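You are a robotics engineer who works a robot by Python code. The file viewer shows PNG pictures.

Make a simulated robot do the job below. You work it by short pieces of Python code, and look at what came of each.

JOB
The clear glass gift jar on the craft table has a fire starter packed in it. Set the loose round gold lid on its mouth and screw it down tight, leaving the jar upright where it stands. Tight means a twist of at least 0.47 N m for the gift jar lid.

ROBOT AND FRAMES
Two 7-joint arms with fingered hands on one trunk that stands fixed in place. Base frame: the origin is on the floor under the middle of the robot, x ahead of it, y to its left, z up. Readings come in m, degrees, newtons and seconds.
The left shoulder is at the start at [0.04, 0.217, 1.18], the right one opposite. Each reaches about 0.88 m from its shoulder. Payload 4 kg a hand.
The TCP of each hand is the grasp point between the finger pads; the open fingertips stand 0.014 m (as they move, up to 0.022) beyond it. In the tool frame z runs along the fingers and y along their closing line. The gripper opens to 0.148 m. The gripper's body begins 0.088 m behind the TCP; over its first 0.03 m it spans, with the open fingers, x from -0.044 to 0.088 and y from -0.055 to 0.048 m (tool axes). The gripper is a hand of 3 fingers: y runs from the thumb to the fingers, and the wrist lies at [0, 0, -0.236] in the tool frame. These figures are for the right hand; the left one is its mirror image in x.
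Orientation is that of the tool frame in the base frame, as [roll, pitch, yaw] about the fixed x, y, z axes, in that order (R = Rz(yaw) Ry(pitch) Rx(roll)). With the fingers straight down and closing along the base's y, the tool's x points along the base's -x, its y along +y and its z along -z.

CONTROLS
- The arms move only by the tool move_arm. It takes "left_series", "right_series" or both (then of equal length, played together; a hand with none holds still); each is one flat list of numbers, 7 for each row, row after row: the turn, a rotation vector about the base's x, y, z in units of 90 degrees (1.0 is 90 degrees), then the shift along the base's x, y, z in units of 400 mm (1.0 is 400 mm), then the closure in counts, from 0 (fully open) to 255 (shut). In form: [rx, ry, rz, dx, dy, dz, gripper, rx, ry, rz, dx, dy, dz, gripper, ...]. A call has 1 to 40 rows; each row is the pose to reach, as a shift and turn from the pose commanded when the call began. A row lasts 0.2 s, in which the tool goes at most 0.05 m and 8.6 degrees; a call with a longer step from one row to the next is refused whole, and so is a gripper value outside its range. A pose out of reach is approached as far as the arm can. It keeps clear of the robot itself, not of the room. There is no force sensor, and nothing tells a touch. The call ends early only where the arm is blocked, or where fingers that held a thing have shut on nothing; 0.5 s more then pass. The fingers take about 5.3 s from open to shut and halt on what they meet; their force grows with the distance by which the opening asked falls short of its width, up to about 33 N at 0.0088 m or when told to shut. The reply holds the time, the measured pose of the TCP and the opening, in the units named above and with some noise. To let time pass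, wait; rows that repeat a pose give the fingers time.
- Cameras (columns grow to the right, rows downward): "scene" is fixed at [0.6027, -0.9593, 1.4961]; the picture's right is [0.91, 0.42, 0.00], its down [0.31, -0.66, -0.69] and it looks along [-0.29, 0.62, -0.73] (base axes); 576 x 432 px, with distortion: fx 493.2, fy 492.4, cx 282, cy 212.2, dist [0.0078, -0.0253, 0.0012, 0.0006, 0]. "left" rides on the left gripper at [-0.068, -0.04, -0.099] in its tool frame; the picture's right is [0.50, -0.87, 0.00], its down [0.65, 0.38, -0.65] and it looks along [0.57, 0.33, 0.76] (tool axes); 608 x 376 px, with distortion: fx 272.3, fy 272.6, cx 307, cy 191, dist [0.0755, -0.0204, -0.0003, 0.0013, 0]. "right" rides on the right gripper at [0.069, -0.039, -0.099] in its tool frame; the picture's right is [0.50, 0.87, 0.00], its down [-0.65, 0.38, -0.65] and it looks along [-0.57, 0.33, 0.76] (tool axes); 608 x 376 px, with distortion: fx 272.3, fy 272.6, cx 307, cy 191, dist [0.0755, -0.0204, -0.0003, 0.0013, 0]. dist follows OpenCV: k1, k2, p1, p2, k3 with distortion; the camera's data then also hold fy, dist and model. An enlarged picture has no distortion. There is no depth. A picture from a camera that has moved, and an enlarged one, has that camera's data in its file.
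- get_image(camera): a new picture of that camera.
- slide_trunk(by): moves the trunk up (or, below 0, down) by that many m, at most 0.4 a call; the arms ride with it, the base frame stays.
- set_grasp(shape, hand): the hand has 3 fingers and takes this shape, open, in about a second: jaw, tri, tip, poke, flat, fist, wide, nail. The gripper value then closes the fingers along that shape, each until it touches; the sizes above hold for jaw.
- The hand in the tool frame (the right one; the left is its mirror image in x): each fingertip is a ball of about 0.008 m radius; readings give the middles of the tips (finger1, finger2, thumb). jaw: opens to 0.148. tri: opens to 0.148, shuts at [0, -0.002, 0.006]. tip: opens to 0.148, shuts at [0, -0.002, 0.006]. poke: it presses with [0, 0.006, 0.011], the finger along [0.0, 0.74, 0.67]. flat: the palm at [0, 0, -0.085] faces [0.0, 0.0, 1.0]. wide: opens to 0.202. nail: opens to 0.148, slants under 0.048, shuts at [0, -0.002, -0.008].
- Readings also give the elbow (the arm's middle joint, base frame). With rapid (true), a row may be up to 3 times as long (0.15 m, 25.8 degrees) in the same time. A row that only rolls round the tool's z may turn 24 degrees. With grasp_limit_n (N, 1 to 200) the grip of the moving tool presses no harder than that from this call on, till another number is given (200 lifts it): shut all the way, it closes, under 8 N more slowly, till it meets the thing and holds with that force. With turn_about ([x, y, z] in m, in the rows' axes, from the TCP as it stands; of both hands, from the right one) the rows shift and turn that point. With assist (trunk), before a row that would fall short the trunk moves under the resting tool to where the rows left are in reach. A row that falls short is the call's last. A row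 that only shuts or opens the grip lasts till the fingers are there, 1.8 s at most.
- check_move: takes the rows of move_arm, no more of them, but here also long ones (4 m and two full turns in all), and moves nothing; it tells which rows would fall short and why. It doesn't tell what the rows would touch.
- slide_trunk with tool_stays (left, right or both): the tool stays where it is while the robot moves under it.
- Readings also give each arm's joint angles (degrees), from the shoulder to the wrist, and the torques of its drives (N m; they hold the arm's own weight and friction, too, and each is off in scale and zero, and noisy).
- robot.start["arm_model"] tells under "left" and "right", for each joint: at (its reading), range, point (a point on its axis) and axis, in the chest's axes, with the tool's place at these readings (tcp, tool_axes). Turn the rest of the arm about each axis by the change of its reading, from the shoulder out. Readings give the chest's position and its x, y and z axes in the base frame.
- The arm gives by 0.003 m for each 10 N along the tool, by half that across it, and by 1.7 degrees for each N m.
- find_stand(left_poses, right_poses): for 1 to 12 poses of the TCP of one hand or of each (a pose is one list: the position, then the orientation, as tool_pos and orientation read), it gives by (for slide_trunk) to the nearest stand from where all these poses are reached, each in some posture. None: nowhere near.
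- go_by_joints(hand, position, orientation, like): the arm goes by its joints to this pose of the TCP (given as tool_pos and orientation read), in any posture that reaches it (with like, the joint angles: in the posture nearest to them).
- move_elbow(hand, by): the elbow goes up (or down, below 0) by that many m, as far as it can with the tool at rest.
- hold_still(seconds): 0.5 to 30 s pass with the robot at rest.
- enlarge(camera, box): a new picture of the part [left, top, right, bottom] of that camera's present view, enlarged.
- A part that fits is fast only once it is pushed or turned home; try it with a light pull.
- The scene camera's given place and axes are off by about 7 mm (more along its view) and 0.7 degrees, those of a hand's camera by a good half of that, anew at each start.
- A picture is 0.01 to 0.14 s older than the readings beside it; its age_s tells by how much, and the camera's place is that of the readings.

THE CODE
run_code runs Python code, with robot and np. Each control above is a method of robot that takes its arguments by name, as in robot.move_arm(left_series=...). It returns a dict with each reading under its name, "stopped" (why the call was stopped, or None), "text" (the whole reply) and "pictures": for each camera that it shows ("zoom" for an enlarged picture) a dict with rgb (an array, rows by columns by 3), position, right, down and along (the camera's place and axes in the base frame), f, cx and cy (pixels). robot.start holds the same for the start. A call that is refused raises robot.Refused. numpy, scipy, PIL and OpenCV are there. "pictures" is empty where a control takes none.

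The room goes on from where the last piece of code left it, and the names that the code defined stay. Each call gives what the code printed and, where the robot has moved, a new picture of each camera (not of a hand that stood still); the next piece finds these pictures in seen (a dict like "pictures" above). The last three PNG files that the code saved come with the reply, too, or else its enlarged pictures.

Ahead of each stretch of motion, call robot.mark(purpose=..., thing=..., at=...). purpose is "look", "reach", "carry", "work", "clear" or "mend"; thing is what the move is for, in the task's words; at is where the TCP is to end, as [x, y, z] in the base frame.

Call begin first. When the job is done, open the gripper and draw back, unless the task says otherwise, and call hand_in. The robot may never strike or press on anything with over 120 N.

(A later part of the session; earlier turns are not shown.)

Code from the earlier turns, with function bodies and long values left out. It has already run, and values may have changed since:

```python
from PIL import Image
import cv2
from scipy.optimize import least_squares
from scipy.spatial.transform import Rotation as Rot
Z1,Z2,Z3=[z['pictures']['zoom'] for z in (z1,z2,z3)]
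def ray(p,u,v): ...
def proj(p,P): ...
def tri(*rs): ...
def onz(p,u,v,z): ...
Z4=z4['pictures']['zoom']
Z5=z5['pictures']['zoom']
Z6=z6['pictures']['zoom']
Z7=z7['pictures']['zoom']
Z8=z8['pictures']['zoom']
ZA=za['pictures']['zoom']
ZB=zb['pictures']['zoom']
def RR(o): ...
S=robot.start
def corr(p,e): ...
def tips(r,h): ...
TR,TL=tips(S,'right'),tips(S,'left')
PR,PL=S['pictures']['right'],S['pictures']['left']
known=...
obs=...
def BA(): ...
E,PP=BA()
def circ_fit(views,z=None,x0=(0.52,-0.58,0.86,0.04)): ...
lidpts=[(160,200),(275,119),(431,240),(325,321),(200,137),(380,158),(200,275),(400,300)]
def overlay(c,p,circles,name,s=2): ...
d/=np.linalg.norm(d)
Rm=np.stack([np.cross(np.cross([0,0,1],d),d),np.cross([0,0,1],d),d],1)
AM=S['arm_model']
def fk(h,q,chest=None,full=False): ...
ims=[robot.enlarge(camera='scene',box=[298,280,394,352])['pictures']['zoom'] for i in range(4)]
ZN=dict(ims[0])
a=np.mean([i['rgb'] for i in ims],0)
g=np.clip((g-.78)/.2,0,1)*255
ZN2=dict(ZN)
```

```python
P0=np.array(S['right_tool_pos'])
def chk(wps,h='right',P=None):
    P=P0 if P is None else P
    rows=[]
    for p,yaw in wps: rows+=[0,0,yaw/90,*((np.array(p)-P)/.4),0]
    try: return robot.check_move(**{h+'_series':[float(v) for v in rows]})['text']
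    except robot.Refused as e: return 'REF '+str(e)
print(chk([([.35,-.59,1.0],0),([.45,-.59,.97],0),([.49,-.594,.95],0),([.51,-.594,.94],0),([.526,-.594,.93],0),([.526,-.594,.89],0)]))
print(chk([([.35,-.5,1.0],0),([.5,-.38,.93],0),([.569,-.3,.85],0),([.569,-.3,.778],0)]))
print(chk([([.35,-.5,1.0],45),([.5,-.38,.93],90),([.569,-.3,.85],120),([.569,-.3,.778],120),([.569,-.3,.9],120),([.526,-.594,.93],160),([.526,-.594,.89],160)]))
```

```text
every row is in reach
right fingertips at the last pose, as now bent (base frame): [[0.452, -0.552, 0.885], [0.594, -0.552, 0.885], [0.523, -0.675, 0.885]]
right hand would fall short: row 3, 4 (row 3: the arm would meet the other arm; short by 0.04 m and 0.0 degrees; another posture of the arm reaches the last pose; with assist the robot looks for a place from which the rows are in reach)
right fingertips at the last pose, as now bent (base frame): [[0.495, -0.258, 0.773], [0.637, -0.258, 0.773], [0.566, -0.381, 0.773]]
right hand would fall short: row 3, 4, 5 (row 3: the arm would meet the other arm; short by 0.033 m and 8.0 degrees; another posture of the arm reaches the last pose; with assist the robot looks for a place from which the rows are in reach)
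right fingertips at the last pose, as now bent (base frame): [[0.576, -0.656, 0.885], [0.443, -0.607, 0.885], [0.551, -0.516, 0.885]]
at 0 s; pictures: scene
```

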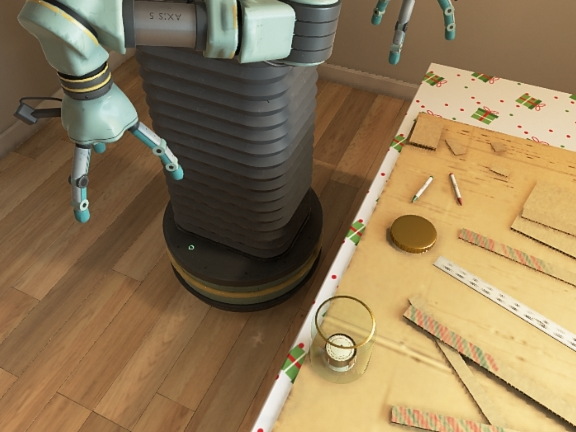

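```python
def chk2(wps,lsh):
    rows=[];L=[]
    for i,(p,yaw) in enumerate(wps):
        rows+=[0,0,yaw/90,*((np.array(p)-P0)/.4),0];L+=[0,0,0,*(np.array(lsh)*min(1,(i+1)/2)/.4),0]
    try: return robot.check_move(right_series=[float(v) for v in rows],left_series=[float(v) for v in L])['text'].split('\n')[0]
    except robot.Refused as e: return 'REF '+str(e)
W=[([.35,-.5,1.0],60),([.5,-.38,.93],120),([.569,-.3,.85],170),([.569,-.3,.778],170),([.569,-.3,.9],170),([.526,-.594,.93],160),([.526,-.594,.89],160)]
for dy in(.04,.08,.12,.16): print(dy,chk2(W,[0,dy,0]))
def Rdown(yaw): return Rot.from_euler('z',yaw,degrees=True).as_matrix()@np.diag([-1.,1,-1])
def ik(h,P,Q,q0,ez=None,chest=None):
    def f(q):
        p,R,pts,_=fk(h,q,chest,True)
        r=np.r_[(p-P)*1000,Rot.from_matrix(R@Q.T).as_rotvec()*300,(q-q0)*1e-3]
        return r if ez is None else np.r_[r,(pts[3][2]-ez)*100]
    s=least_squares(f,np.array(q0,float));return s.x,fk(h,s.x,chest,True)[2][3]
q=np.array(S['right_joint angles'])
for p,y in W:
    q,el=ik('right',np.array(p)-[.0057,-.002,-.002],Rdown(y),q);print(p,y,q.round(1),el)
for y in(150,160,170,180): print(y,chk([([.45,-.59,.97],y/2),([.526,-.594,.93],y),([.526,-.594,.89],y)]+[([.526,-.594,.89],y-a) for a in(90,180,270,300,320,330,340,350,360)]).split('\n')[0])
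```

```text
0.04 every row is in reach
0.08 every row is in reach
0.12 every row is in reach
0.16 every row is in reach
[0.35, -0.5, 1.0] 60 [  94.    -3.1   83.1  111.3   44.4  117.  -118. ] [ 0.4048 -0.2267  1.2093]
[0.5, -0.38, 0.93] 120 [  88.3  -20.4   89.8   95.1   56.5  109.1 -139.9] [ 0.3923 -0.1179  1.1697]
[0.569, -0.3, 0.85] 170 [  82.1  -24.7   93.9   78.8   65.7   98.  -164.6] [ 0.3804 -0.0913  1.1311]
[0.569, -0.3, 0.778] 170 [  74.7  -22.7   94.1   73.1   73.8   91.3 -159.3] [ 0.3752 -0.1037  1.086 ]
[0.569, -0.3, 0.9] 170 [  88.3  -25.4   95.1   80.8   59.3  101.2 -166.8] [ 0.3822 -0.0873  1.1671]
[0.526, -0.594, 0.93] 160 [  90.3   16.6   93.8   49.7   53.9  105.6 -169.6] [ 0.381  -0.3501  1.1798]
[0.526, -0.594, 0.89] 160 [  86.2   17.    95.3   48.5   58.4  101.8 -167.3] [ 0.3791 -0.3524  1.1545]
150 right hand would fall short: row 11, 12 (row 11: joint 7 at its end (1 is at the shoulder); short by 0.001 m and 12.0 degrees; another posture of the arm reaches the last pose; with assist the robot looks for a place from which the rows are in reach)
160 right hand would fall short: row 12 (row 12: joint 7 at its end (1 is at the shoulder); short by 0.001 m and 12.0 degrees; another posture of the arm reaches the last pose; with assist the robot looks for a place from which the rows are in reach)
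170 every row is in reach
180 every row is in reach
at 0 s; pictures: scene
```

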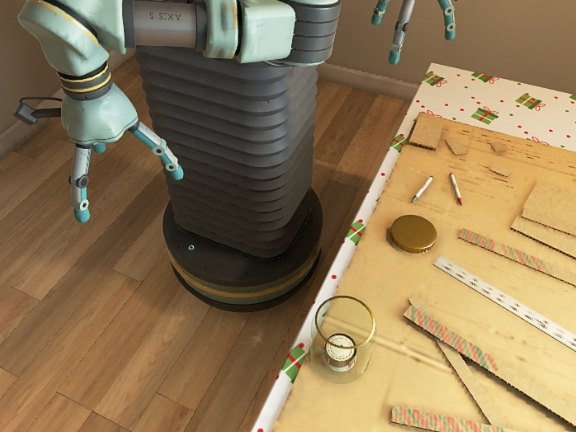

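```python
cmd={'p':P0.copy(),'yaw':0.,'g':0}
LOG=[]
def show(r):
    LOG.append(r)
    print('stopped',r['stopped'],'t',r['clock'])
    for k in('tool_pos','orientation','grip_width','fingertips','joint angles','joint torques','elbow'): print(' ',k,r['right_'+k])
    print('  chest',r['chest position'])
def ease(n): t=np.arange(1,n+1)/n;return t*t*(3-2*t)
def bez(pts,s):
    pts=[np.array(p,float) for p in pts]
    while len(pts)>1: pts=[a*(1-s)+b*s for a,b in zip(pts,pts[1:])]
    return pts[0]
def mkrows(path):
    rows=[]
    for p,y,g in path: rows+=[0,0,(y-cmd['yaw'])/90,*((np.array(p)-cmd['p'])/.4),g]
    return [float(v) for v in rows]
def go(path,**kw):
    r=robot.move_arm(right_series=mkrows(path),**kw)
    cmd.update(p=np.array(path[-1][0],float),yaw=path[-1][1],g=path[-1][2]);show(r);return r
tgt=np.array([.569,-.2995,.83])
n=28;s=ease(n)
path=[(bez([P0,[.33,-.52,1.0],[.569,-.2995,.95],tgt],a),150*a,50*a) for a in s]
L=[]
for a in np.r_[ease(14),np.ones(n-14)]: L+=[0,0,0,0,float(.09*a/.4),0,0]
c=robot.check_move(right_series=mkrows(path),left_series=L)['text'];print(c)
if c.startswith('every'):
    robot.mark(purpose='reach',thing='gold lid',at=tgt.tolist())
    r1=go(path,left_series=L);print(r1['text'])
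```

```text
every row is in reach
left fingertips at the last pose, as now bent (base frame): [[0.515, 0.05, 1.034], [0.373, 0.05, 1.034], [0.444, -0.073, 1.034]]
right fingertips at the last pose, as now bent (base frame): [[0.607, -0.369, 0.825], [0.484, -0.298, 0.825], [0.607, -0.227, 0.825]]
stopped None t 6.7
  tool_pos [0.5668, -0.2974, 0.8317]
  orientation [-179.9, 0.2, -30.2]
  grip_width 0.1187
  fingertips [[0.0584, 0.0341, 0.0062], [-0.0586, 0.034, 0.0064], [-0.0001, -0.0677, 0.006]]
  joint angles [69.1, -23.3, 73.7, 78.4, 72.7, 114.4, -149.4]
  joint torques [15.5, -1.69, -8.61, 0.68, 0.1, -0.02, 0.03]
  elbow [0.367, -0.1035, 1.0628]
  chest [0.0064, -0.0009, 1.1798]
clock: 6.7
left_tool_pos: [0.4454, 0.0091, 1.041]
left_orientation: [180.0, -0.2, -179.8]
left_grip_width: 0.1479
left_shape: jaw
left_fingertips: [[-0.0705, 0.0411, 0.0057], [0.071, 0.0411, 0.0064], [0.0001, -0.0821, 0.0062]]
left_joint angles: [104.5, 15.3, -90.8, 101.1, -111.3, 109.9, -39.6]
left_joint torques: [15.47, 1.88, 7.76, -0.8, -0.28, 0.38, 0.24]
left_elbow: [0.3888, 0.2836, 1.27]
right_tool_pos: [0.5668, -0.2974, 0.8317]
right_orientation: [-179.9, 0.2, -30.2]
right_grip_width: 0.1187
right_shape: jaw
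right_fingertips: [[0.0584, 0.0341, 0.0062], [-0.0586, 0.034, 0.0064], [-0.0001, -0.0677, 0.006]]
right_joint angles: [69.1, -23.3, 73.7, 78.4, 72.7, 114.4, -149.4]
right_joint torques: [15.5, -1.69, -8.61, 0.68, 0.1, -0.02, 0.03]
right_elbow: [0.367, -0.1035, 1.0628]
left joints allow a turn about the tool's z of: [0.0, -60.0]
right joints allow a turn about the tool's z of: [330.0, -20.0]
trunk travel left (down, up): [-0.351, 0.155]
chest position: [0.0064, -0.0009, 1.1798]
chest axes: [[1.0, 0.0, -0.0051], [0.0, 1.0, 0.0], [0.0051, 0.0, 1.0]]
at 7 s; pictures: scene, right, left
```

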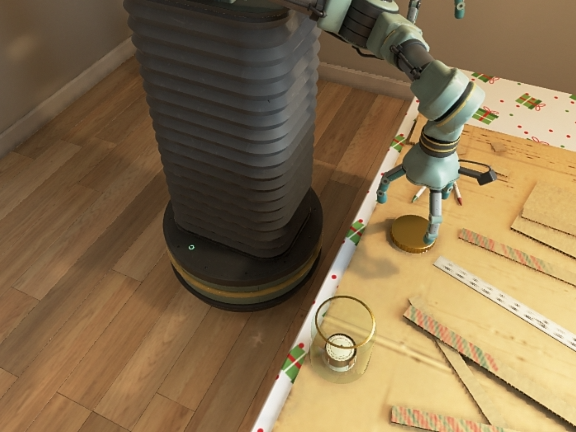

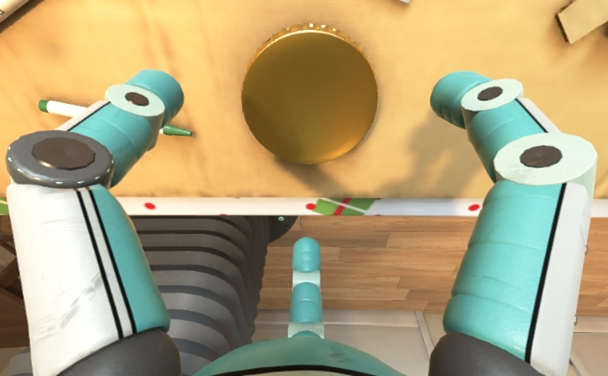

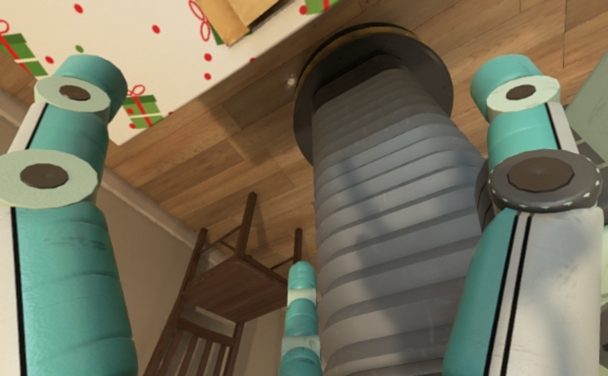

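```python
H1=seen['right']
def zoom(c,box): return robot.enlarge(camera=c,box=box)['pictures']['zoom']
Y1=zoom('right',[190,10,430,230]);Y2=zoom('scene',[368,165,488,255]);Y3=zoom('right',[20,80,240,220])
print(H1['position'],Y1['position'],Y3['position'])
overlay('right',Y1,[(.569,-.2995,.7685,.0422),(.569,-.2995,.754,.0435)],'a.png')
T1=tips(r1,'right');q=corr(Y2,E['scene']);im=cv2.resize(Y2['rgb'],None,fx=2,fy=2,interpolation=cv2.INTER_CUBIC)
for P,(u,v) in zip(T1,proj(q,T1)):
    print(u*2,v*2);cv2.circle(im,(int(round(2*u+.5)),int(round(2*v+.5))),int(round(2*.0095*q['f']/((P-q['position'])@q['along']))),(255,0,0),1)
Image.fromarray(im).save('b.png');overlay('right',Y3,[],'c.png')
```

```text
[ 0.6454 -0.2999  0.9298] [ 0.6454 -0.2999  0.9298] [ 0.6454 -0.2999  0.9298]
590.1039752308238 707.6377449309264
148.8626021151017 327.39754974021474
736.7495289194394 286.1891362216766
at 7 s; pictures: a.png, b.png, c.png
```

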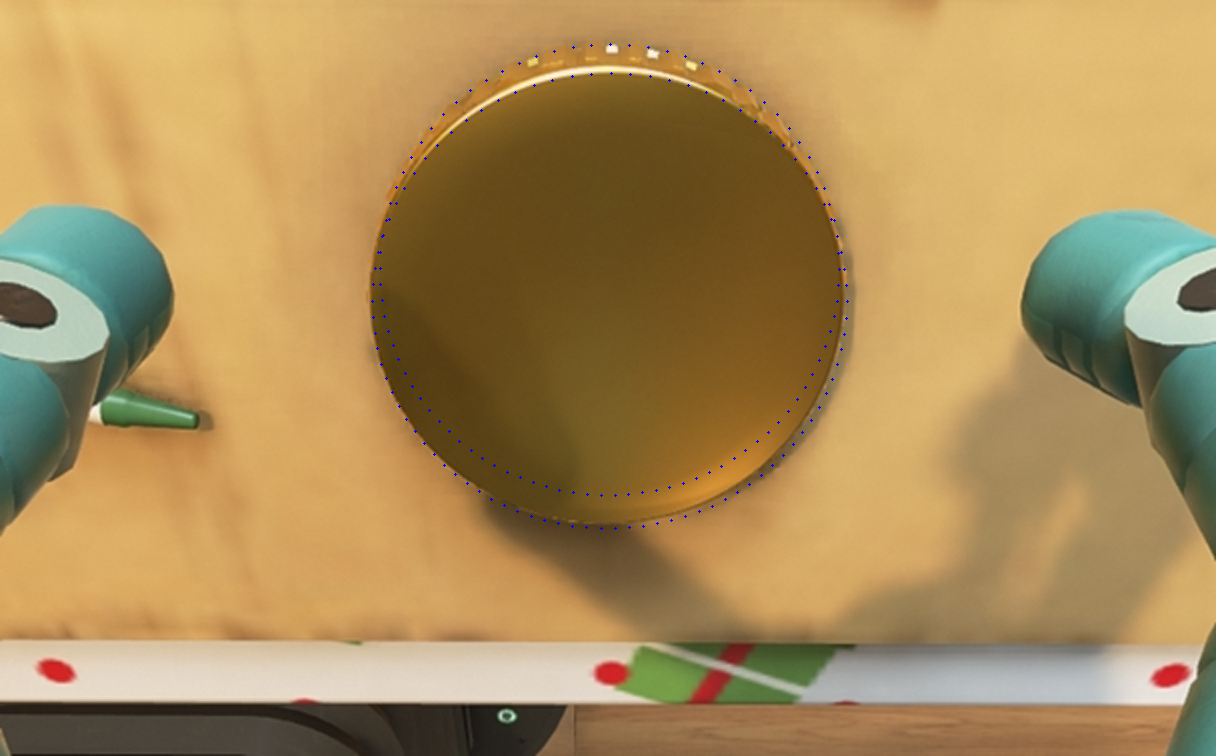

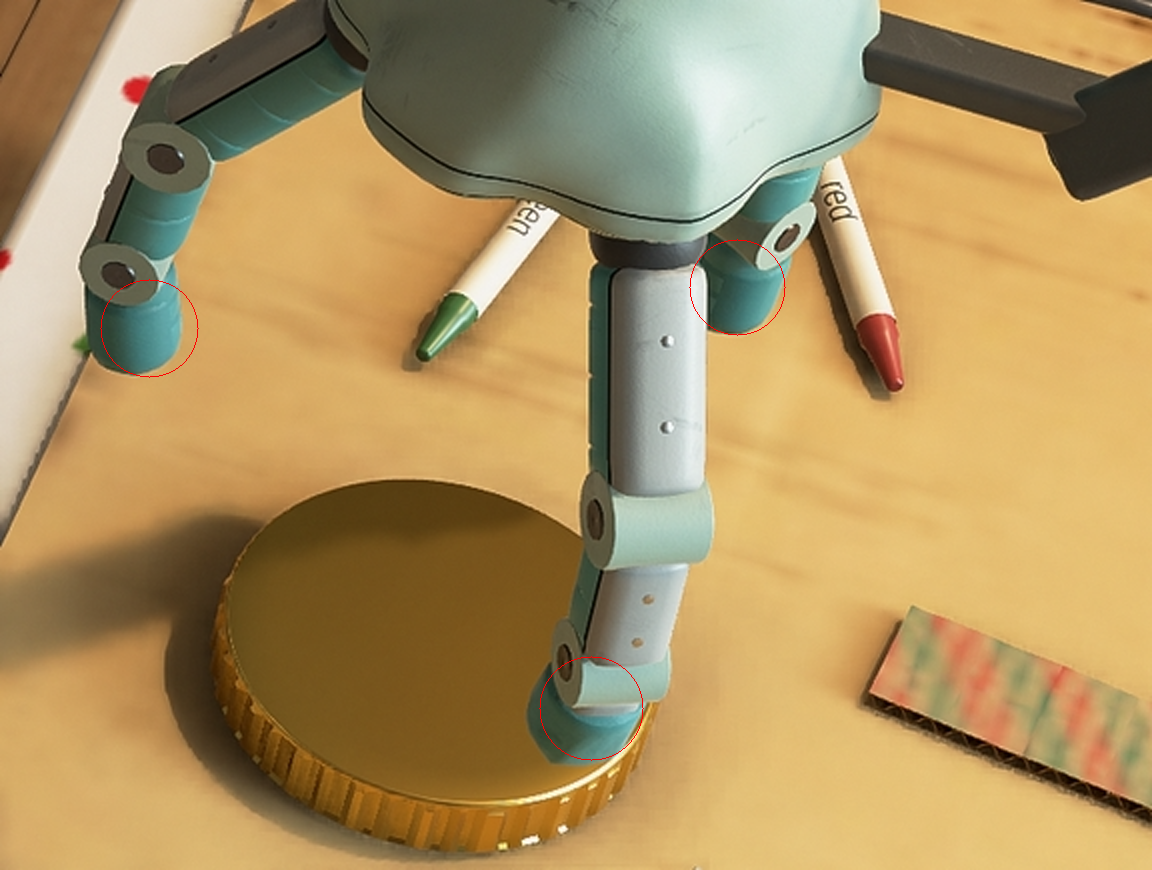

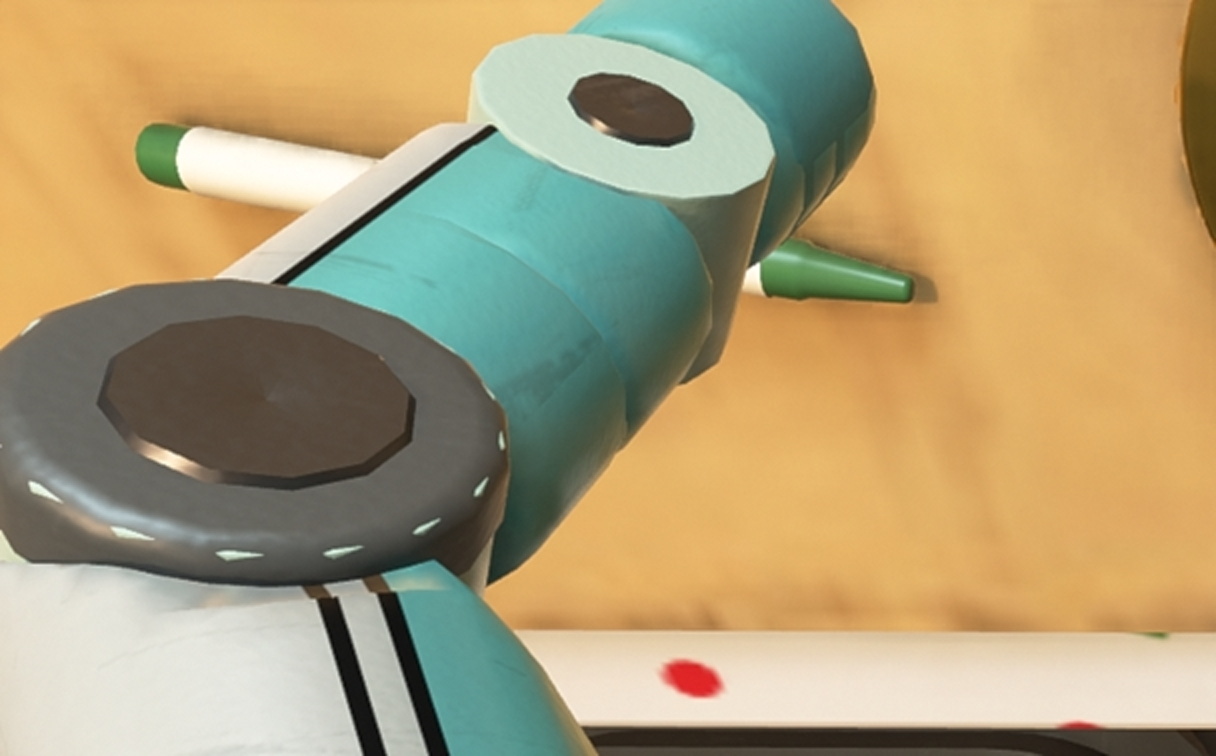

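```python
obs['gtip'].append(('right',Y3,(456,145)));obs['gend'].append(('right',Y3,(72,76)))
obs['t_dot5'].append(('right',Y1,(28,335)));obs['t_dot4'].append(('right',Y1,(305.3,336.5)));obs['t_dot3'].append(('right',Y1,(585,337.3)))
known+=[('scene',Y2,T1[0],(291,356),3),('scene',Y2,T1[1],(66.5,163.5),3),('scene',Y2,T1[2],(365,143),3)]
E,PP=BA()
lidY=[(371/2,290/2),(610/2,69/2),(843/2,290/2),(605/2,523/2),(440/2,133/2),(778/2,135/2),(775/2,457/2),(440/2,458/2)]
print(circ_fit([('scene',Z2,lidpts),('right',Y1,lidY)],x0=(.569,-.3,.77,.04)))
print(circ_fit([('scene',Z1,[(169,140),(285,41),(406,152),(292,253),(205,64),(370,75),(205,220),(375,222)]),('right',Z3,[(176,252),(240,218),(354,281),(292,314)])]))
```

```text
chi2 31.514140522504 63 table 0.7492218315310533 0.0010018037670980653
scene [ 1.2 -2.5 -0.7] [-1.24 -0.25  0.27]
right [-0.8  3.4 -2.4] [ 0.02 -0.09 -0.37]
left [ 2.3 -2.4  6.2] [-0.03  0.06 -0.14]
gtip [ 0.5451 -0.2144  0.7572] [0.7 0.9 1.3]
gend [ 0.5644 -0.1231  0.7579] [0.8 1.5 1.5]
rtip [ 0.6389 -0.1799  0.7568] [0.9 1.9 2. ]
rend [ 0.5994 -0.0972  0.7579] [1.  2.2 2. ]
t_dot1 [ 0.4657 -0.6007  0.7492] [0.9 0.7 1.1]
t_dot3 [ 0.4656 -0.4501  0.7492] [0.9 0.8 1. ]
t_dot4 [ 0.465  -0.3009  0.7492] [0.9 0.7 1. ]
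t_dot5 [ 0.4647 -0.1512  0.7492] [0.8 0.9 1.1]
b_corner [0.4797 0.0982 0.7543] [1.2 2.3 2. ]
c1 [0.4855 0.0645 0.7638] [1.1 2.  1.8]
c2 [ 0.4896 -0.0353  0.7639] [0.9 1.4 1.4]
c3 [0.5466 0.0641 0.7654] [1.  2.  1.7]
t_dot6 [ 0.4646 -0.0012  0.7492] [1.  1.3 1.1]
t_dot7 [0.4815 0.1311 0.7492] [1.2 1.8 1.1]
t_dot8 [0.4642 0.1483 0.7492] [1.3 1.9 1.1]
rim [ 0.5288 -0.5947  0.8649] [1.  0.8 1.3]
candle [ 0.5293 -0.5936  0.7839] [0.9 0.8 1.5]
(array([ 0.5701, -0.2993,  0.7685,  0.0423]), array([ 0.2, -0. ,  0.6, -0.1,  0.1, -1.3, -1. ,  1. ,  0.1, -0.4, -0.2,
        0.2,  0.1,  0. ,  0.3,  0.5]))
(array([ 0.5283, -0.5945,  0.8658,  0.0433]), array([-0.5, -0.3, -0.3,  0.4, -0.1,  0.3,  0.9, -0.6, -0.4, -0.1,  0.3,
        0.3]))
at 7 s; pictures: none, as the robot has not moved
```

```python
cmd['p']=np.array([.5666,-.2976,.8315])
a0=cmd['p'].copy();tgt=np.array([.570,-.2993,.770])
path=[(a0+(tgt-a0)*a,150,50+25*a) for a in ease(7)]+[(tgt,150,255)]
robot.mark(purpose='reach',thing='gold lid',at=tgt.tolist())
r2=go(path)
def centre(r):
    T=np.array(r['right_fingertips'])
    s=least_squares(lambda x:np.hypot(T[:,0]-x[0],T[:,1]-x[1])-x[2],[0,0,.05]);return s.x
print(centre(r2))
G1=zoom('scene',[365,195,461,267])
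```

```text
stopped None t 10.2
  tool_pos [0.5693, -0.3004, 0.7701]
  orientation [-179.9, 0.2, -30.2]
  grip_width 0.0785
  fingertips [[0.0397, 0.0229, 0.0046], [-0.0411, 0.0251, 0.0049], [-0.0006, -0.048, 0.0052]]
  joint angles [63.1, -20.6, 72.5, 71.6, 81.9, 107.7, -141.6]
  joint torques [15.06, -1.32, -8.19, 1.05, 0.17, -0.05, 0.03]
  elbow [0.3556, -0.1159, 1.0313]
  chest [0.0064, -0.0009, 1.1798]
[-0.0014 -0.0007  0.0473]
at 10 s; pictures: scene, right, 054_zoom.png
```

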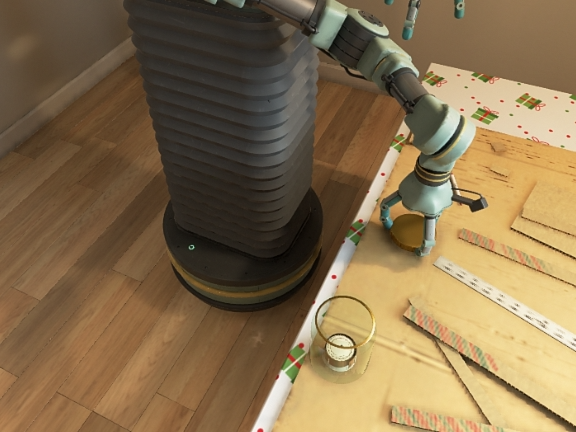

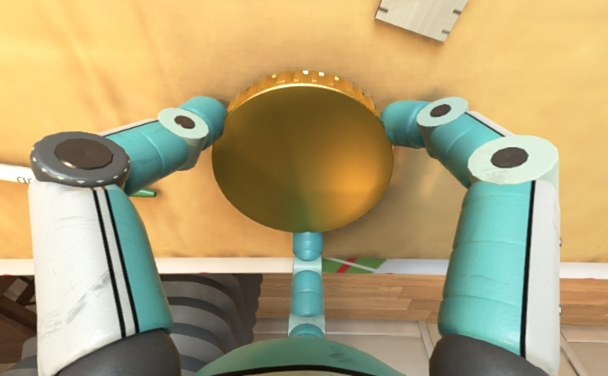

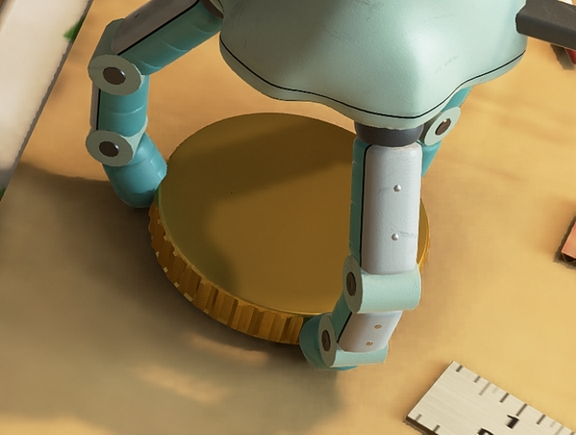

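```python
G2=zoom('right',[165,50,445,250])
T2=tips(r2,'right');print(T2)
def ov_tips(c,p,T,circles,name,rad=.008):
    overlay(c,p,circles,name);im=np.array(Image.open(name));q=corr(p,E[c])
    for P in T:
        d=P-q['position'];d/=np.linalg.norm(d);a=np.cross(d,[0,0,1]);a/=np.linalg.norm(a);b=np.cross(d,a)
        t=np.linspace(0,2*np.pi,40)
        cc=proj(q,P+rad*(np.outer(np.cos(t),a)+np.outer(np.sin(t),b)))
        cv2.polylines(im,[np.round(cc*2+.5).astype(np.int32)],True,(255,0,0),1)
    Image.fromarray(im).save(name)
C=[(.5701,-.2993,.7685,.0423),(.5701,-.2993,.754,.0435)]
ov_tips('right',G2,T2,C,'a.png');ov_tips('scene',G1,T2,C,'b.png')
```

```text
[[ 0.5921 -0.3401  0.7653]
 [ 0.5211 -0.3014  0.7653]
 [ 0.5929 -0.2586  0.765 ]]
at 10 s; pictures: a.png, b.png
```

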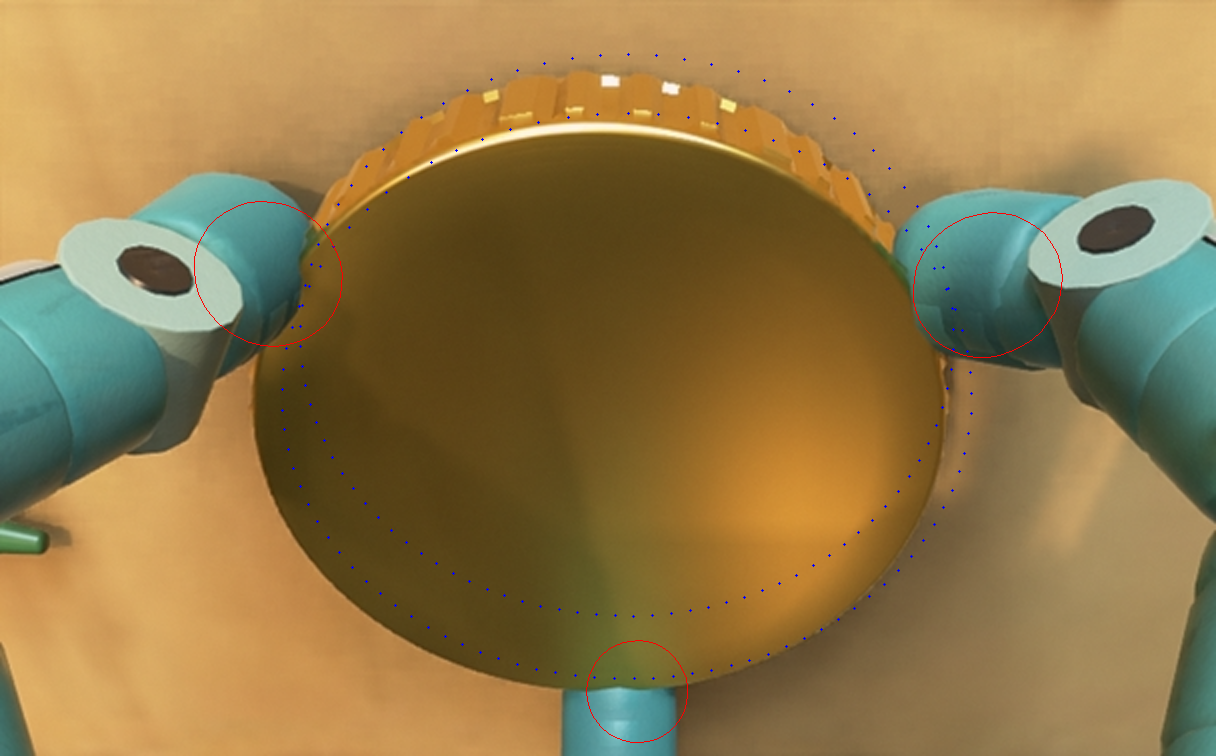

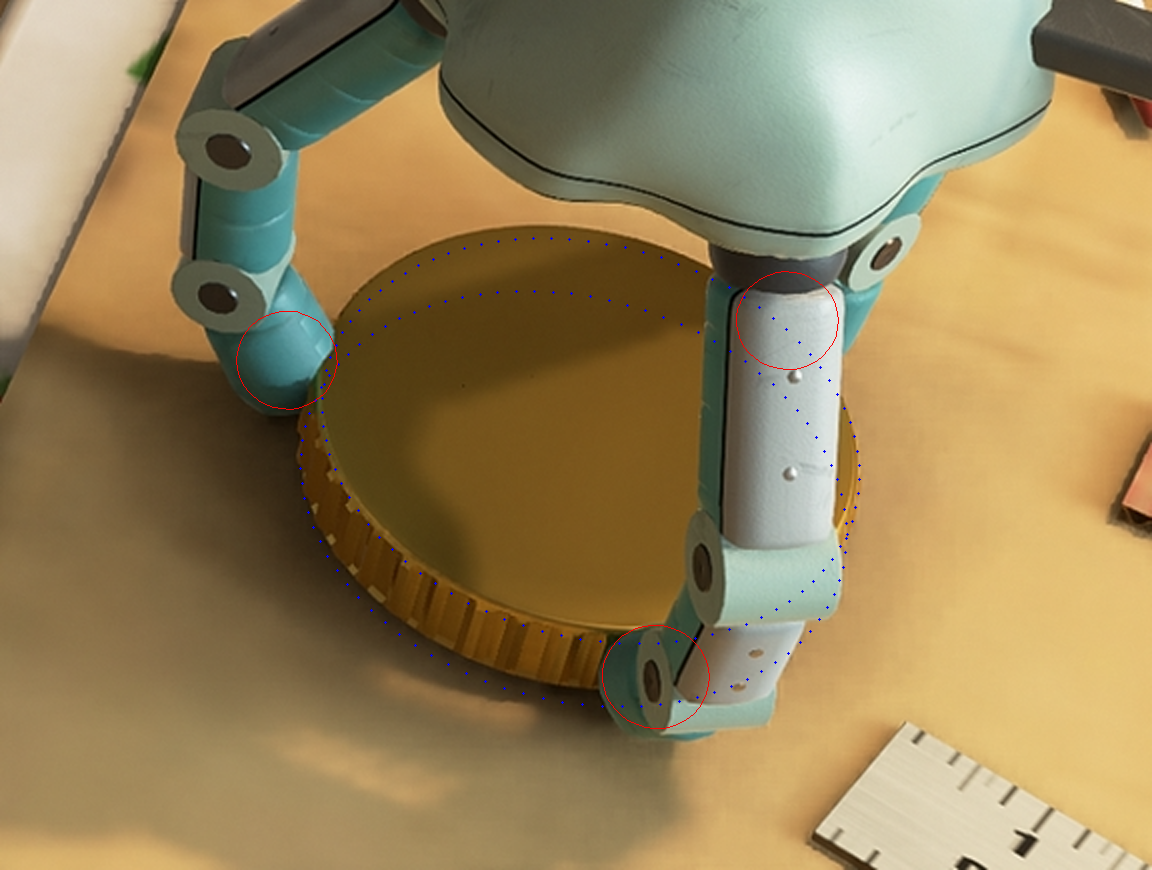

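```python
a0=cmd['p'].copy();tgt=np.array([.5293,-.5957,.912])
path=[(bez([a0,a0+[0,0,.17],[.555,-.42,.97],tgt+[0,0,.05],tgt],a),150+10*a,255) for a in ease(24)]
for p,_,_ in path[8::2]: print(p, np.hypot(*(p[:2]-tgt[:2])).round(3))
c=robot.check_move(right_series=mkrows(path))['text'];print(c)
if c.startswith('every'):
    robot.mark(purpose='carry',thing='gold lid',at=tgt.tolist())
    r3=go(path);print(centre(r3));print([l for l in r3['text'].split('\n') if 'allow' in l])
    K1=zoom('scene',[295,262,415,352]);K2=zoom('right',[165,30,445,250])
```

```text
[ 0.5619 -0.3618  0.9129] 0.236
[ 0.5554 -0.4099  0.937 ] 0.188
[ 0.5478 -0.4651  0.9487] 0.132
[ 0.5404 -0.5177  0.9495] 0.079
[ 0.5346 -0.5589  0.9424] 0.037
[ 0.531  -0.5837  0.9313] 0.012
[ 0.5296 -0.5938  0.9201] 0.002
[ 0.5293 -0.5957  0.913 ] 0.0
every row is in reach
right fingertips at the last pose, as now bent (base frame): [[0.558, -0.631, 0.907], [0.482, -0.606, 0.907], [0.545, -0.551, 0.907]]
stopped None t 16.1
  tool_pos [0.528, -0.597, 0.911]
  orientation [-179.8, 0.2, -20.3]
  grip_width 0.0785
  fingertips [[0.0382, 0.0226, 0.0052], [-0.0417, 0.0248, 0.0056], [-0.0006, -0.048, 0.0052]]
  joint angles [83.7, 18.0, 84.4, 46.6, 63.3, 111.4, -170.3]
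  joint torques [15.3, -0.34, -6.83, -0.19, 0.1, 0.01, 0.02]
  elbow [0.3727, -0.3573, 1.1482]
  chest [0.0058, -0.0022, 1.1839]
[-0.0024 -0.001   0.047 ]
["right joints allow a turn about the tool's z of: [340.0, -30.0]"]
at 16 s; pictures: scene, right, 059_zoom.png, 060_zoom.png
```

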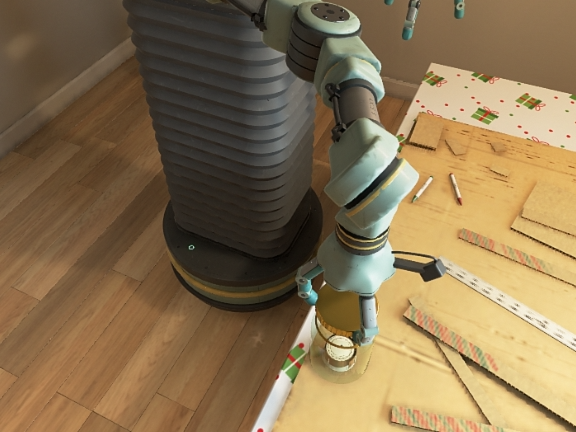

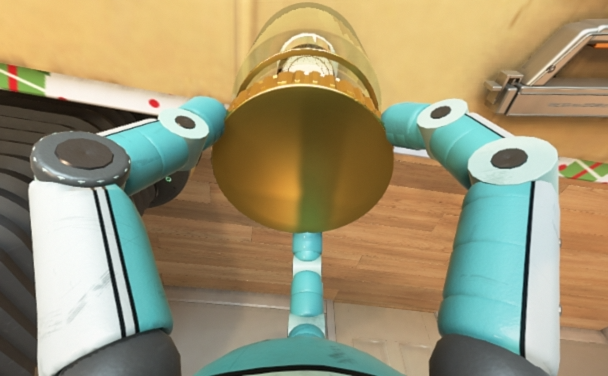

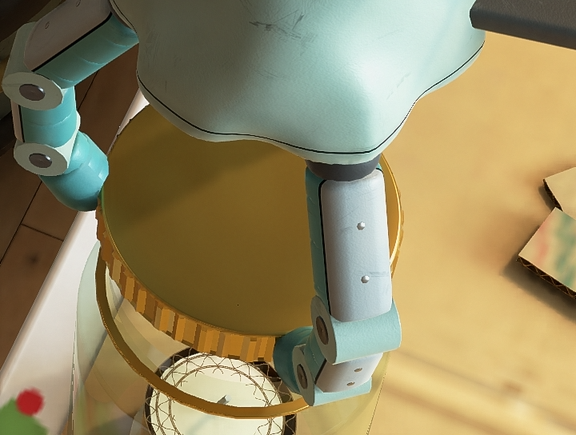

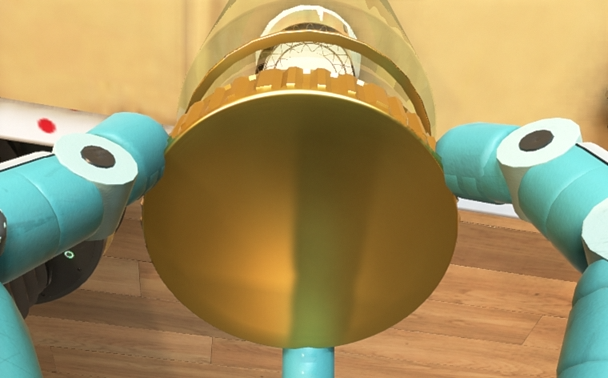

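```python
K3=zoom('right',[205,0,405,124])
C=[(.5283,-.5945,.8658,.0433),(.5265,-.5948,.910,.0423)]
overlay('scene',K1,C,'a.png');overlay('right',K2,C,'b.png');overlay('right',K3,C+[(.5283,-.5945,.880,.0405)],'c.png')
```

```text
at 16 s; pictures: a.png, b.png, c.png
```

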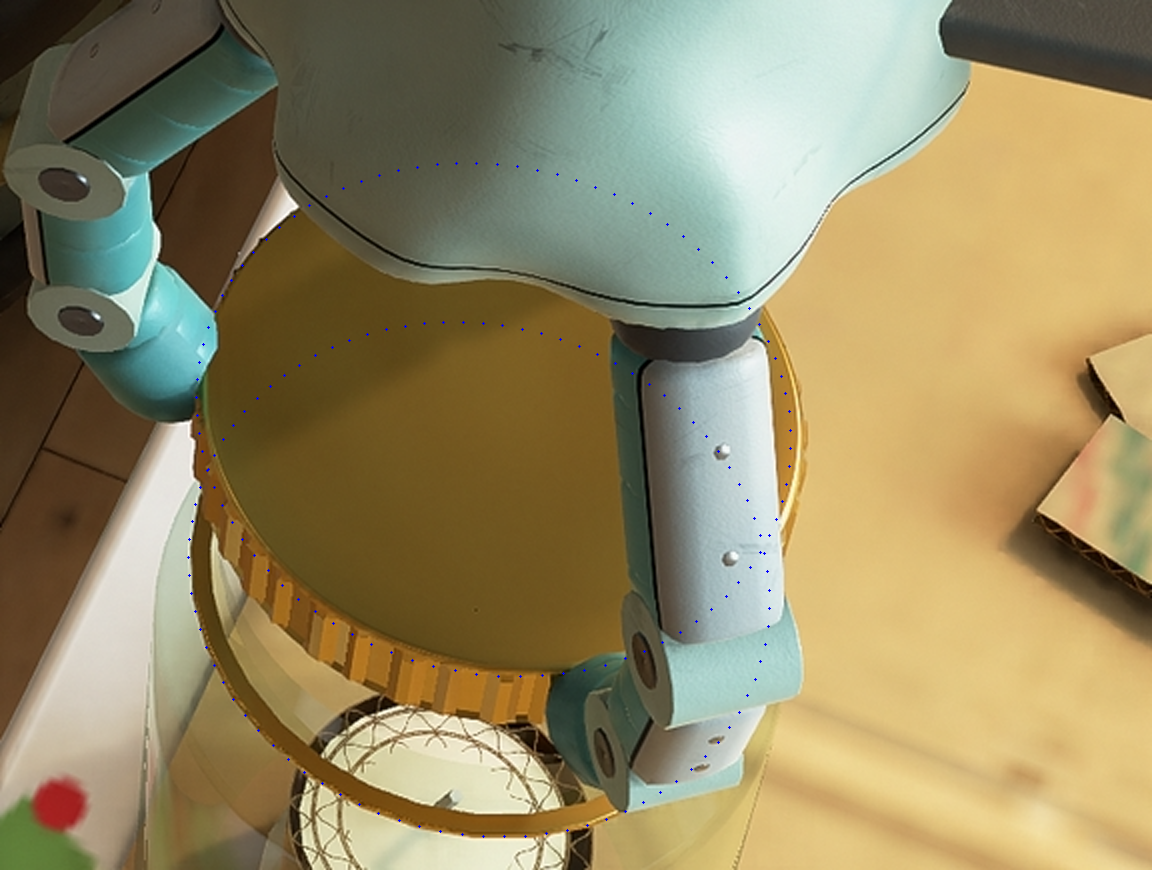

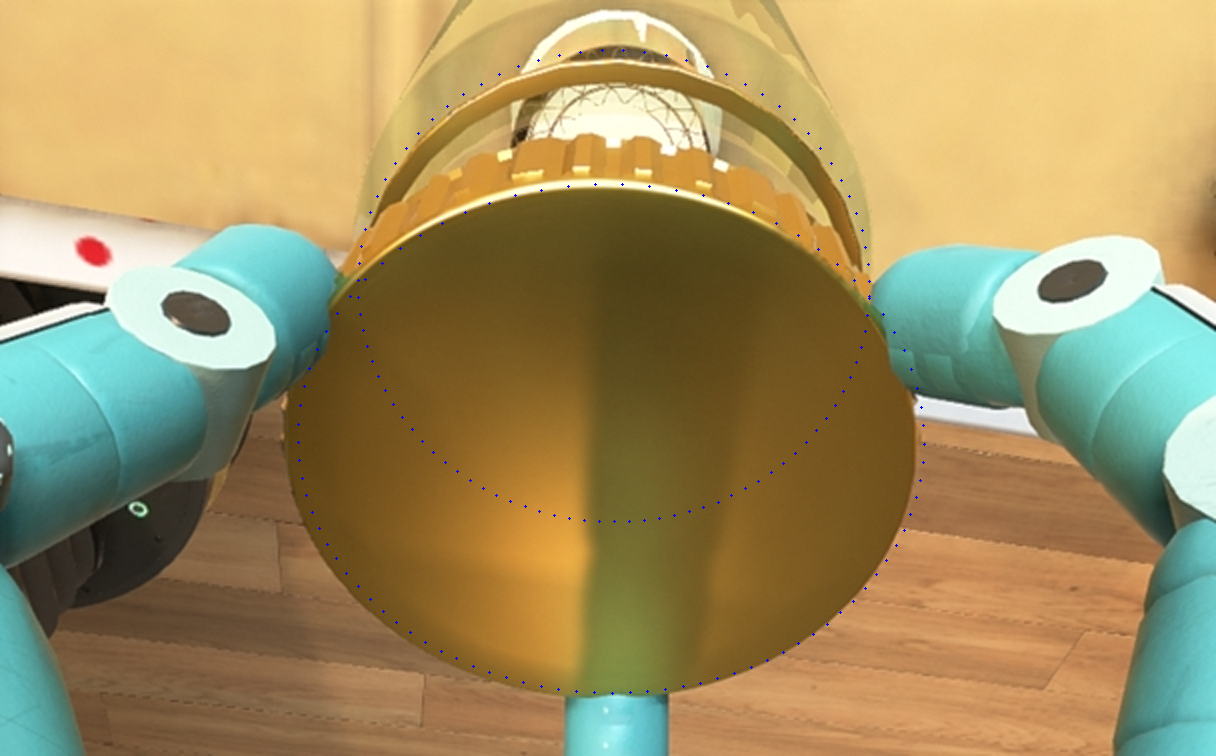

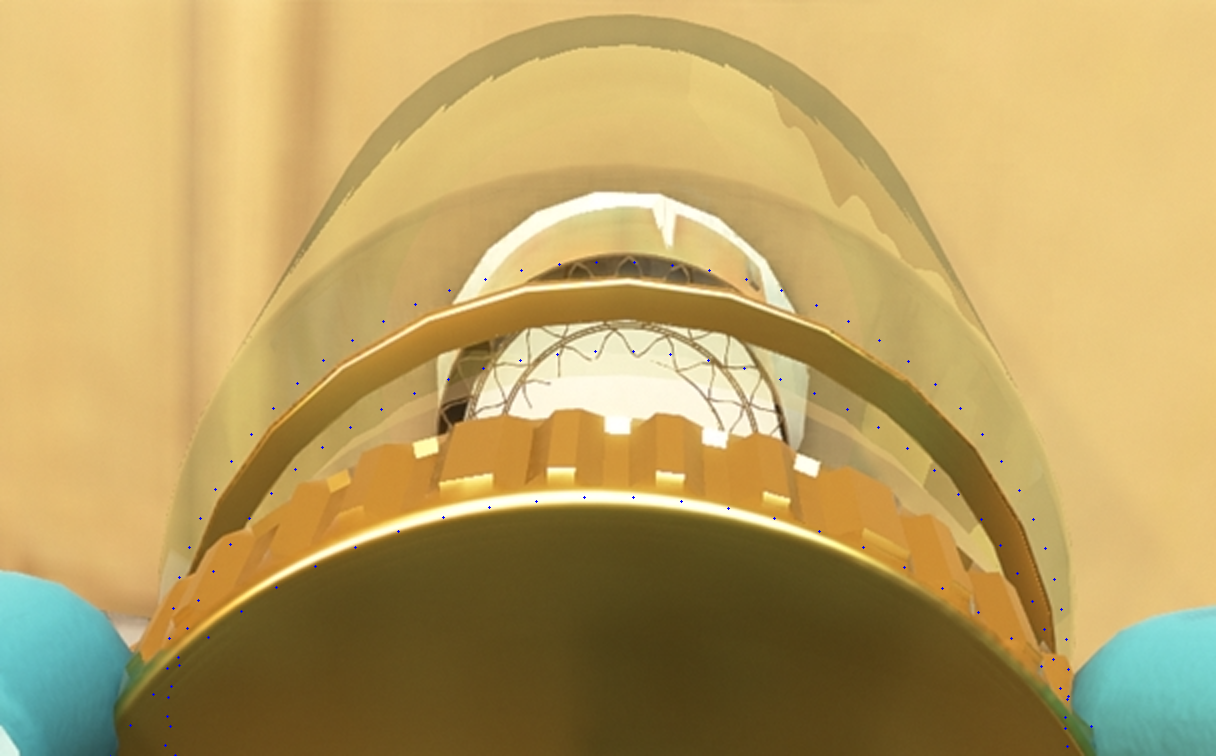

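```python
def h2(L): return [((u-.5)/2,(v-.5)/2) for u,v in L]
def cfit(c,p,pts,z,r=None):
    q=corr(p,E[c]);P=np.array([onz(q,u,v,z) for u,v in pts])
    s=least_squares(lambda x:(np.hypot(P[:,0]-x[0],P[:,1]-x[1])-(r or x[2]))*1000,[*P[:,:2].mean(0)*.2+np.array([.528,-.595])*.8,.043]);return s.x,s.fun.round(1)
ringK3=h2([(627,278),(527,286),(428,314),(340,364),(268,428),(216,505),(728,289),(828,324),(910,378),(977,447),(1025,525),(1052,610)])
lidK2=h2([(286,432),(603,181),(916,440),(603,695),(440,222),(770,226),(350,596),(850,598),(470,670),(740,669)])
lidK1=h2([(205,400),(298,212),(802,440),(520,672),(400,647),(300,583),(240,510),(783,520),(775,345)])
ringZ1=[(169,140),(285,41),(406,152),(292,253),(205,64),(370,75),(205,220),(375,222)]
print('hand ring',cfit('right',K3,ringK3,.8650),cfit('right',K3,ringK3,.8650,.043))
print('scene ring',cfit('scene',Z1,ringZ1,.8658))
for z in(.909,.910,.911): print(z,'hand lid',cfit('right',K2,lidK2,z),'\n   scene lid',cfit('scene',K1,lidK1,z))
print('dot1',onz(corr(K2,E['right']),46.3,125,.7492),onz(corr(K1,E['scene']),29,401,.7492))
# tilt of lid
def f(x):
    n=np.array([x[3],x[4],1.]);n/=np.linalg.norm(n);r=[]
    q=corr(K2,E['right'])
    for u,v in lidK2:
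        o,d=ray(q,u,v);P=o+d*((x[:3]-o)@n)/(d@n);r.append((np.linalg.norm(P-x[:3])-.0425)*1000)
    return r
s=least_squares(f,[.527,-.594,.91,0,0]);print(s.x[:3],np.degrees(s.x[3:]),np.round(s.fun,2))
```

```text
hand ring (array([ 0.5272, -0.5946,  0.0431]), array([-0.1, -0.1, -0. , -0. ,  0.1,  0. ,  0. ,  0.2,  0.1,  0. ,  0. ,
       -0.1])) (array([ 0.5273, -0.5946,  0.043 ]), array([-0.2, -0.2, -0. , -0. ,  0.1,  0.1,  0. ,  0.1,  0.1,  0. ,  0. ,
       -0.1]))
scene ring (array([ 0.5282, -0.5947,  0.0432]), array([-0.6, -0.1, -0.1,  0.2, -0.1,  0.5,  0.7, -0.6]))
0.909 hand lid (array([ 0.5252, -0.5936,  0.043 ]), array([-0.1,  0.3,  0.2, -0. , -0.5,  0. ,  0.5,  0. , -0.2, -0.2])) 
   scene lid (array([ 0.5273, -0.5928,  0.0423]), array([ 0.1,  0.3,  0.4,  0.3,  0.1, -0.4, -0.3,  0.1, -0.7]))
0.91 hand lid (array([ 0.5259, -0.5934,  0.0426]), array([-0.1,  0.3,  0.2, -0. , -0.5,  0. ,  0.5,  0. , -0.2, -0.2])) 
   scene lid (array([ 0.5274, -0.5935,  0.0422]), array([ 0.1,  0.3,  0.4,  0.3,  0.1, -0.4, -0.3,  0.1, -0.7]))
0.911 hand lid (array([ 0.5267, -0.5933,  0.0422]), array([-0.1,  0.3,  0.2, -0. , -0.5,  0. ,  0.5,  0. , -0.1, -0.2])) 
   scene lid (array([ 0.5275, -0.5941,  0.0422]), array([ 0.1,  0.3,  0.4,  0.3,  0.1, -0.4, -0.3,  0.1, -0.7]))
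dot1 [ 0.4647 -0.4509  0.7492] [ 0.465  -0.6001  0.7492]
[ 0.5263 -0.5937  0.9106] [-0.2011 -0.8917] [-0.09  0.37 -0.1   0.08 -0.23 -0.14  0.3   0.1  -0.29 -0.02]
at 16 s; pictures: none, as the robot has not moved
```

```python
a0=cmd['p'].copy();tgt=np.array([a0[0]+.0009,a0[1]-.001,.887])
path=[(np.r_[a0[:2]+(tgt-a0)[:2]*min(1,2.5*a),a0[2]+(tgt[2]-a0[2])*a],160,255) for a in ease(8)]
robot.mark(purpose='carry',thing='gold lid',at=tgt.tolist())
r4=go(path);print(centre(r4))
K4=zoom('scene',[295,280,415,370]);K5=zoom('right',[165,0,445,250])
```

```text
stopped None t 18.0
  tool_pos [0.528, -0.5986, 0.8885]
  orientation [-179.7, 0.1, -20.3]
  grip_width 0.0785
  fingertips [[0.0382, 0.0226, 0.0052], [-0.0417, 0.0248, 0.0056], [-0.0006, -0.048, 0.0052]]
  joint angles [81.4, 19.0, 85.2, 44.3, 66.5, 108.7, -167.7]
  joint torques [13.25, -0.01, -5.84, -0.44, 0.25, -0.15, 0.04]
  elbow [0.3739, -0.3641, 1.1354]
  chest [0.0053, -0.002, 1.1839]
[-0.0024 -0.001   0.047 ]
at 18 s; pictures: scene, right, 064_zoom.png, 065_zoom.png
```

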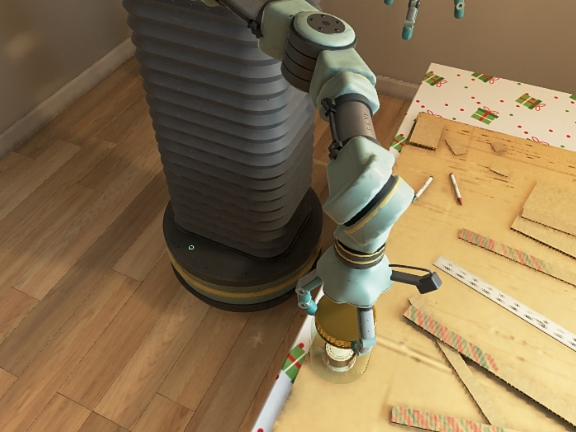

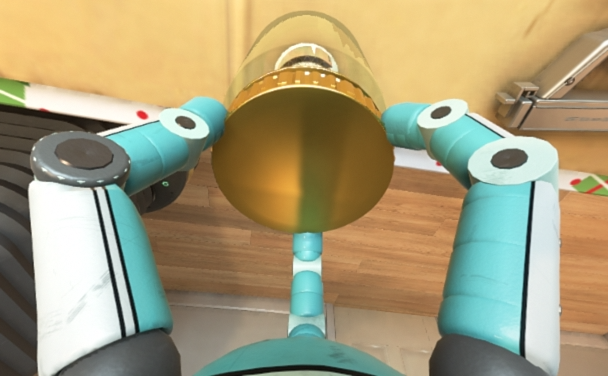

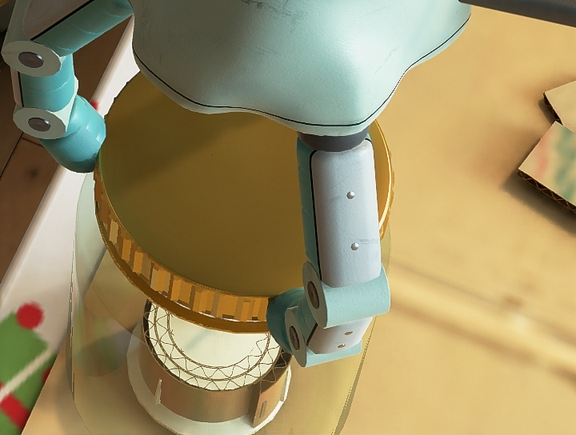

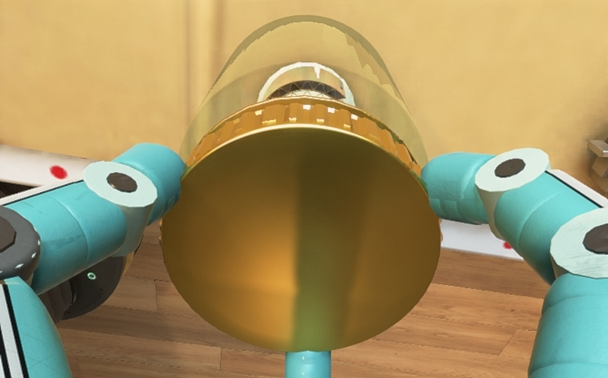

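```python
K6=zoom('right',[205,0,405,124])
C=[(.5283,-.5945,.8658,.0433),(.5283,-.5945,.888,.0423)]
overlay('scene',K4,C,'a.png');C2=[(.5272,-.5946,.865,.0431),(.5272,-.5946,.888,.0424)];overlay('right',K5,C2,'b.png');overlay('right',K6,C2,'c.png')
```

```text
at 18 s; pictures: a.png, b.png, c.png
```

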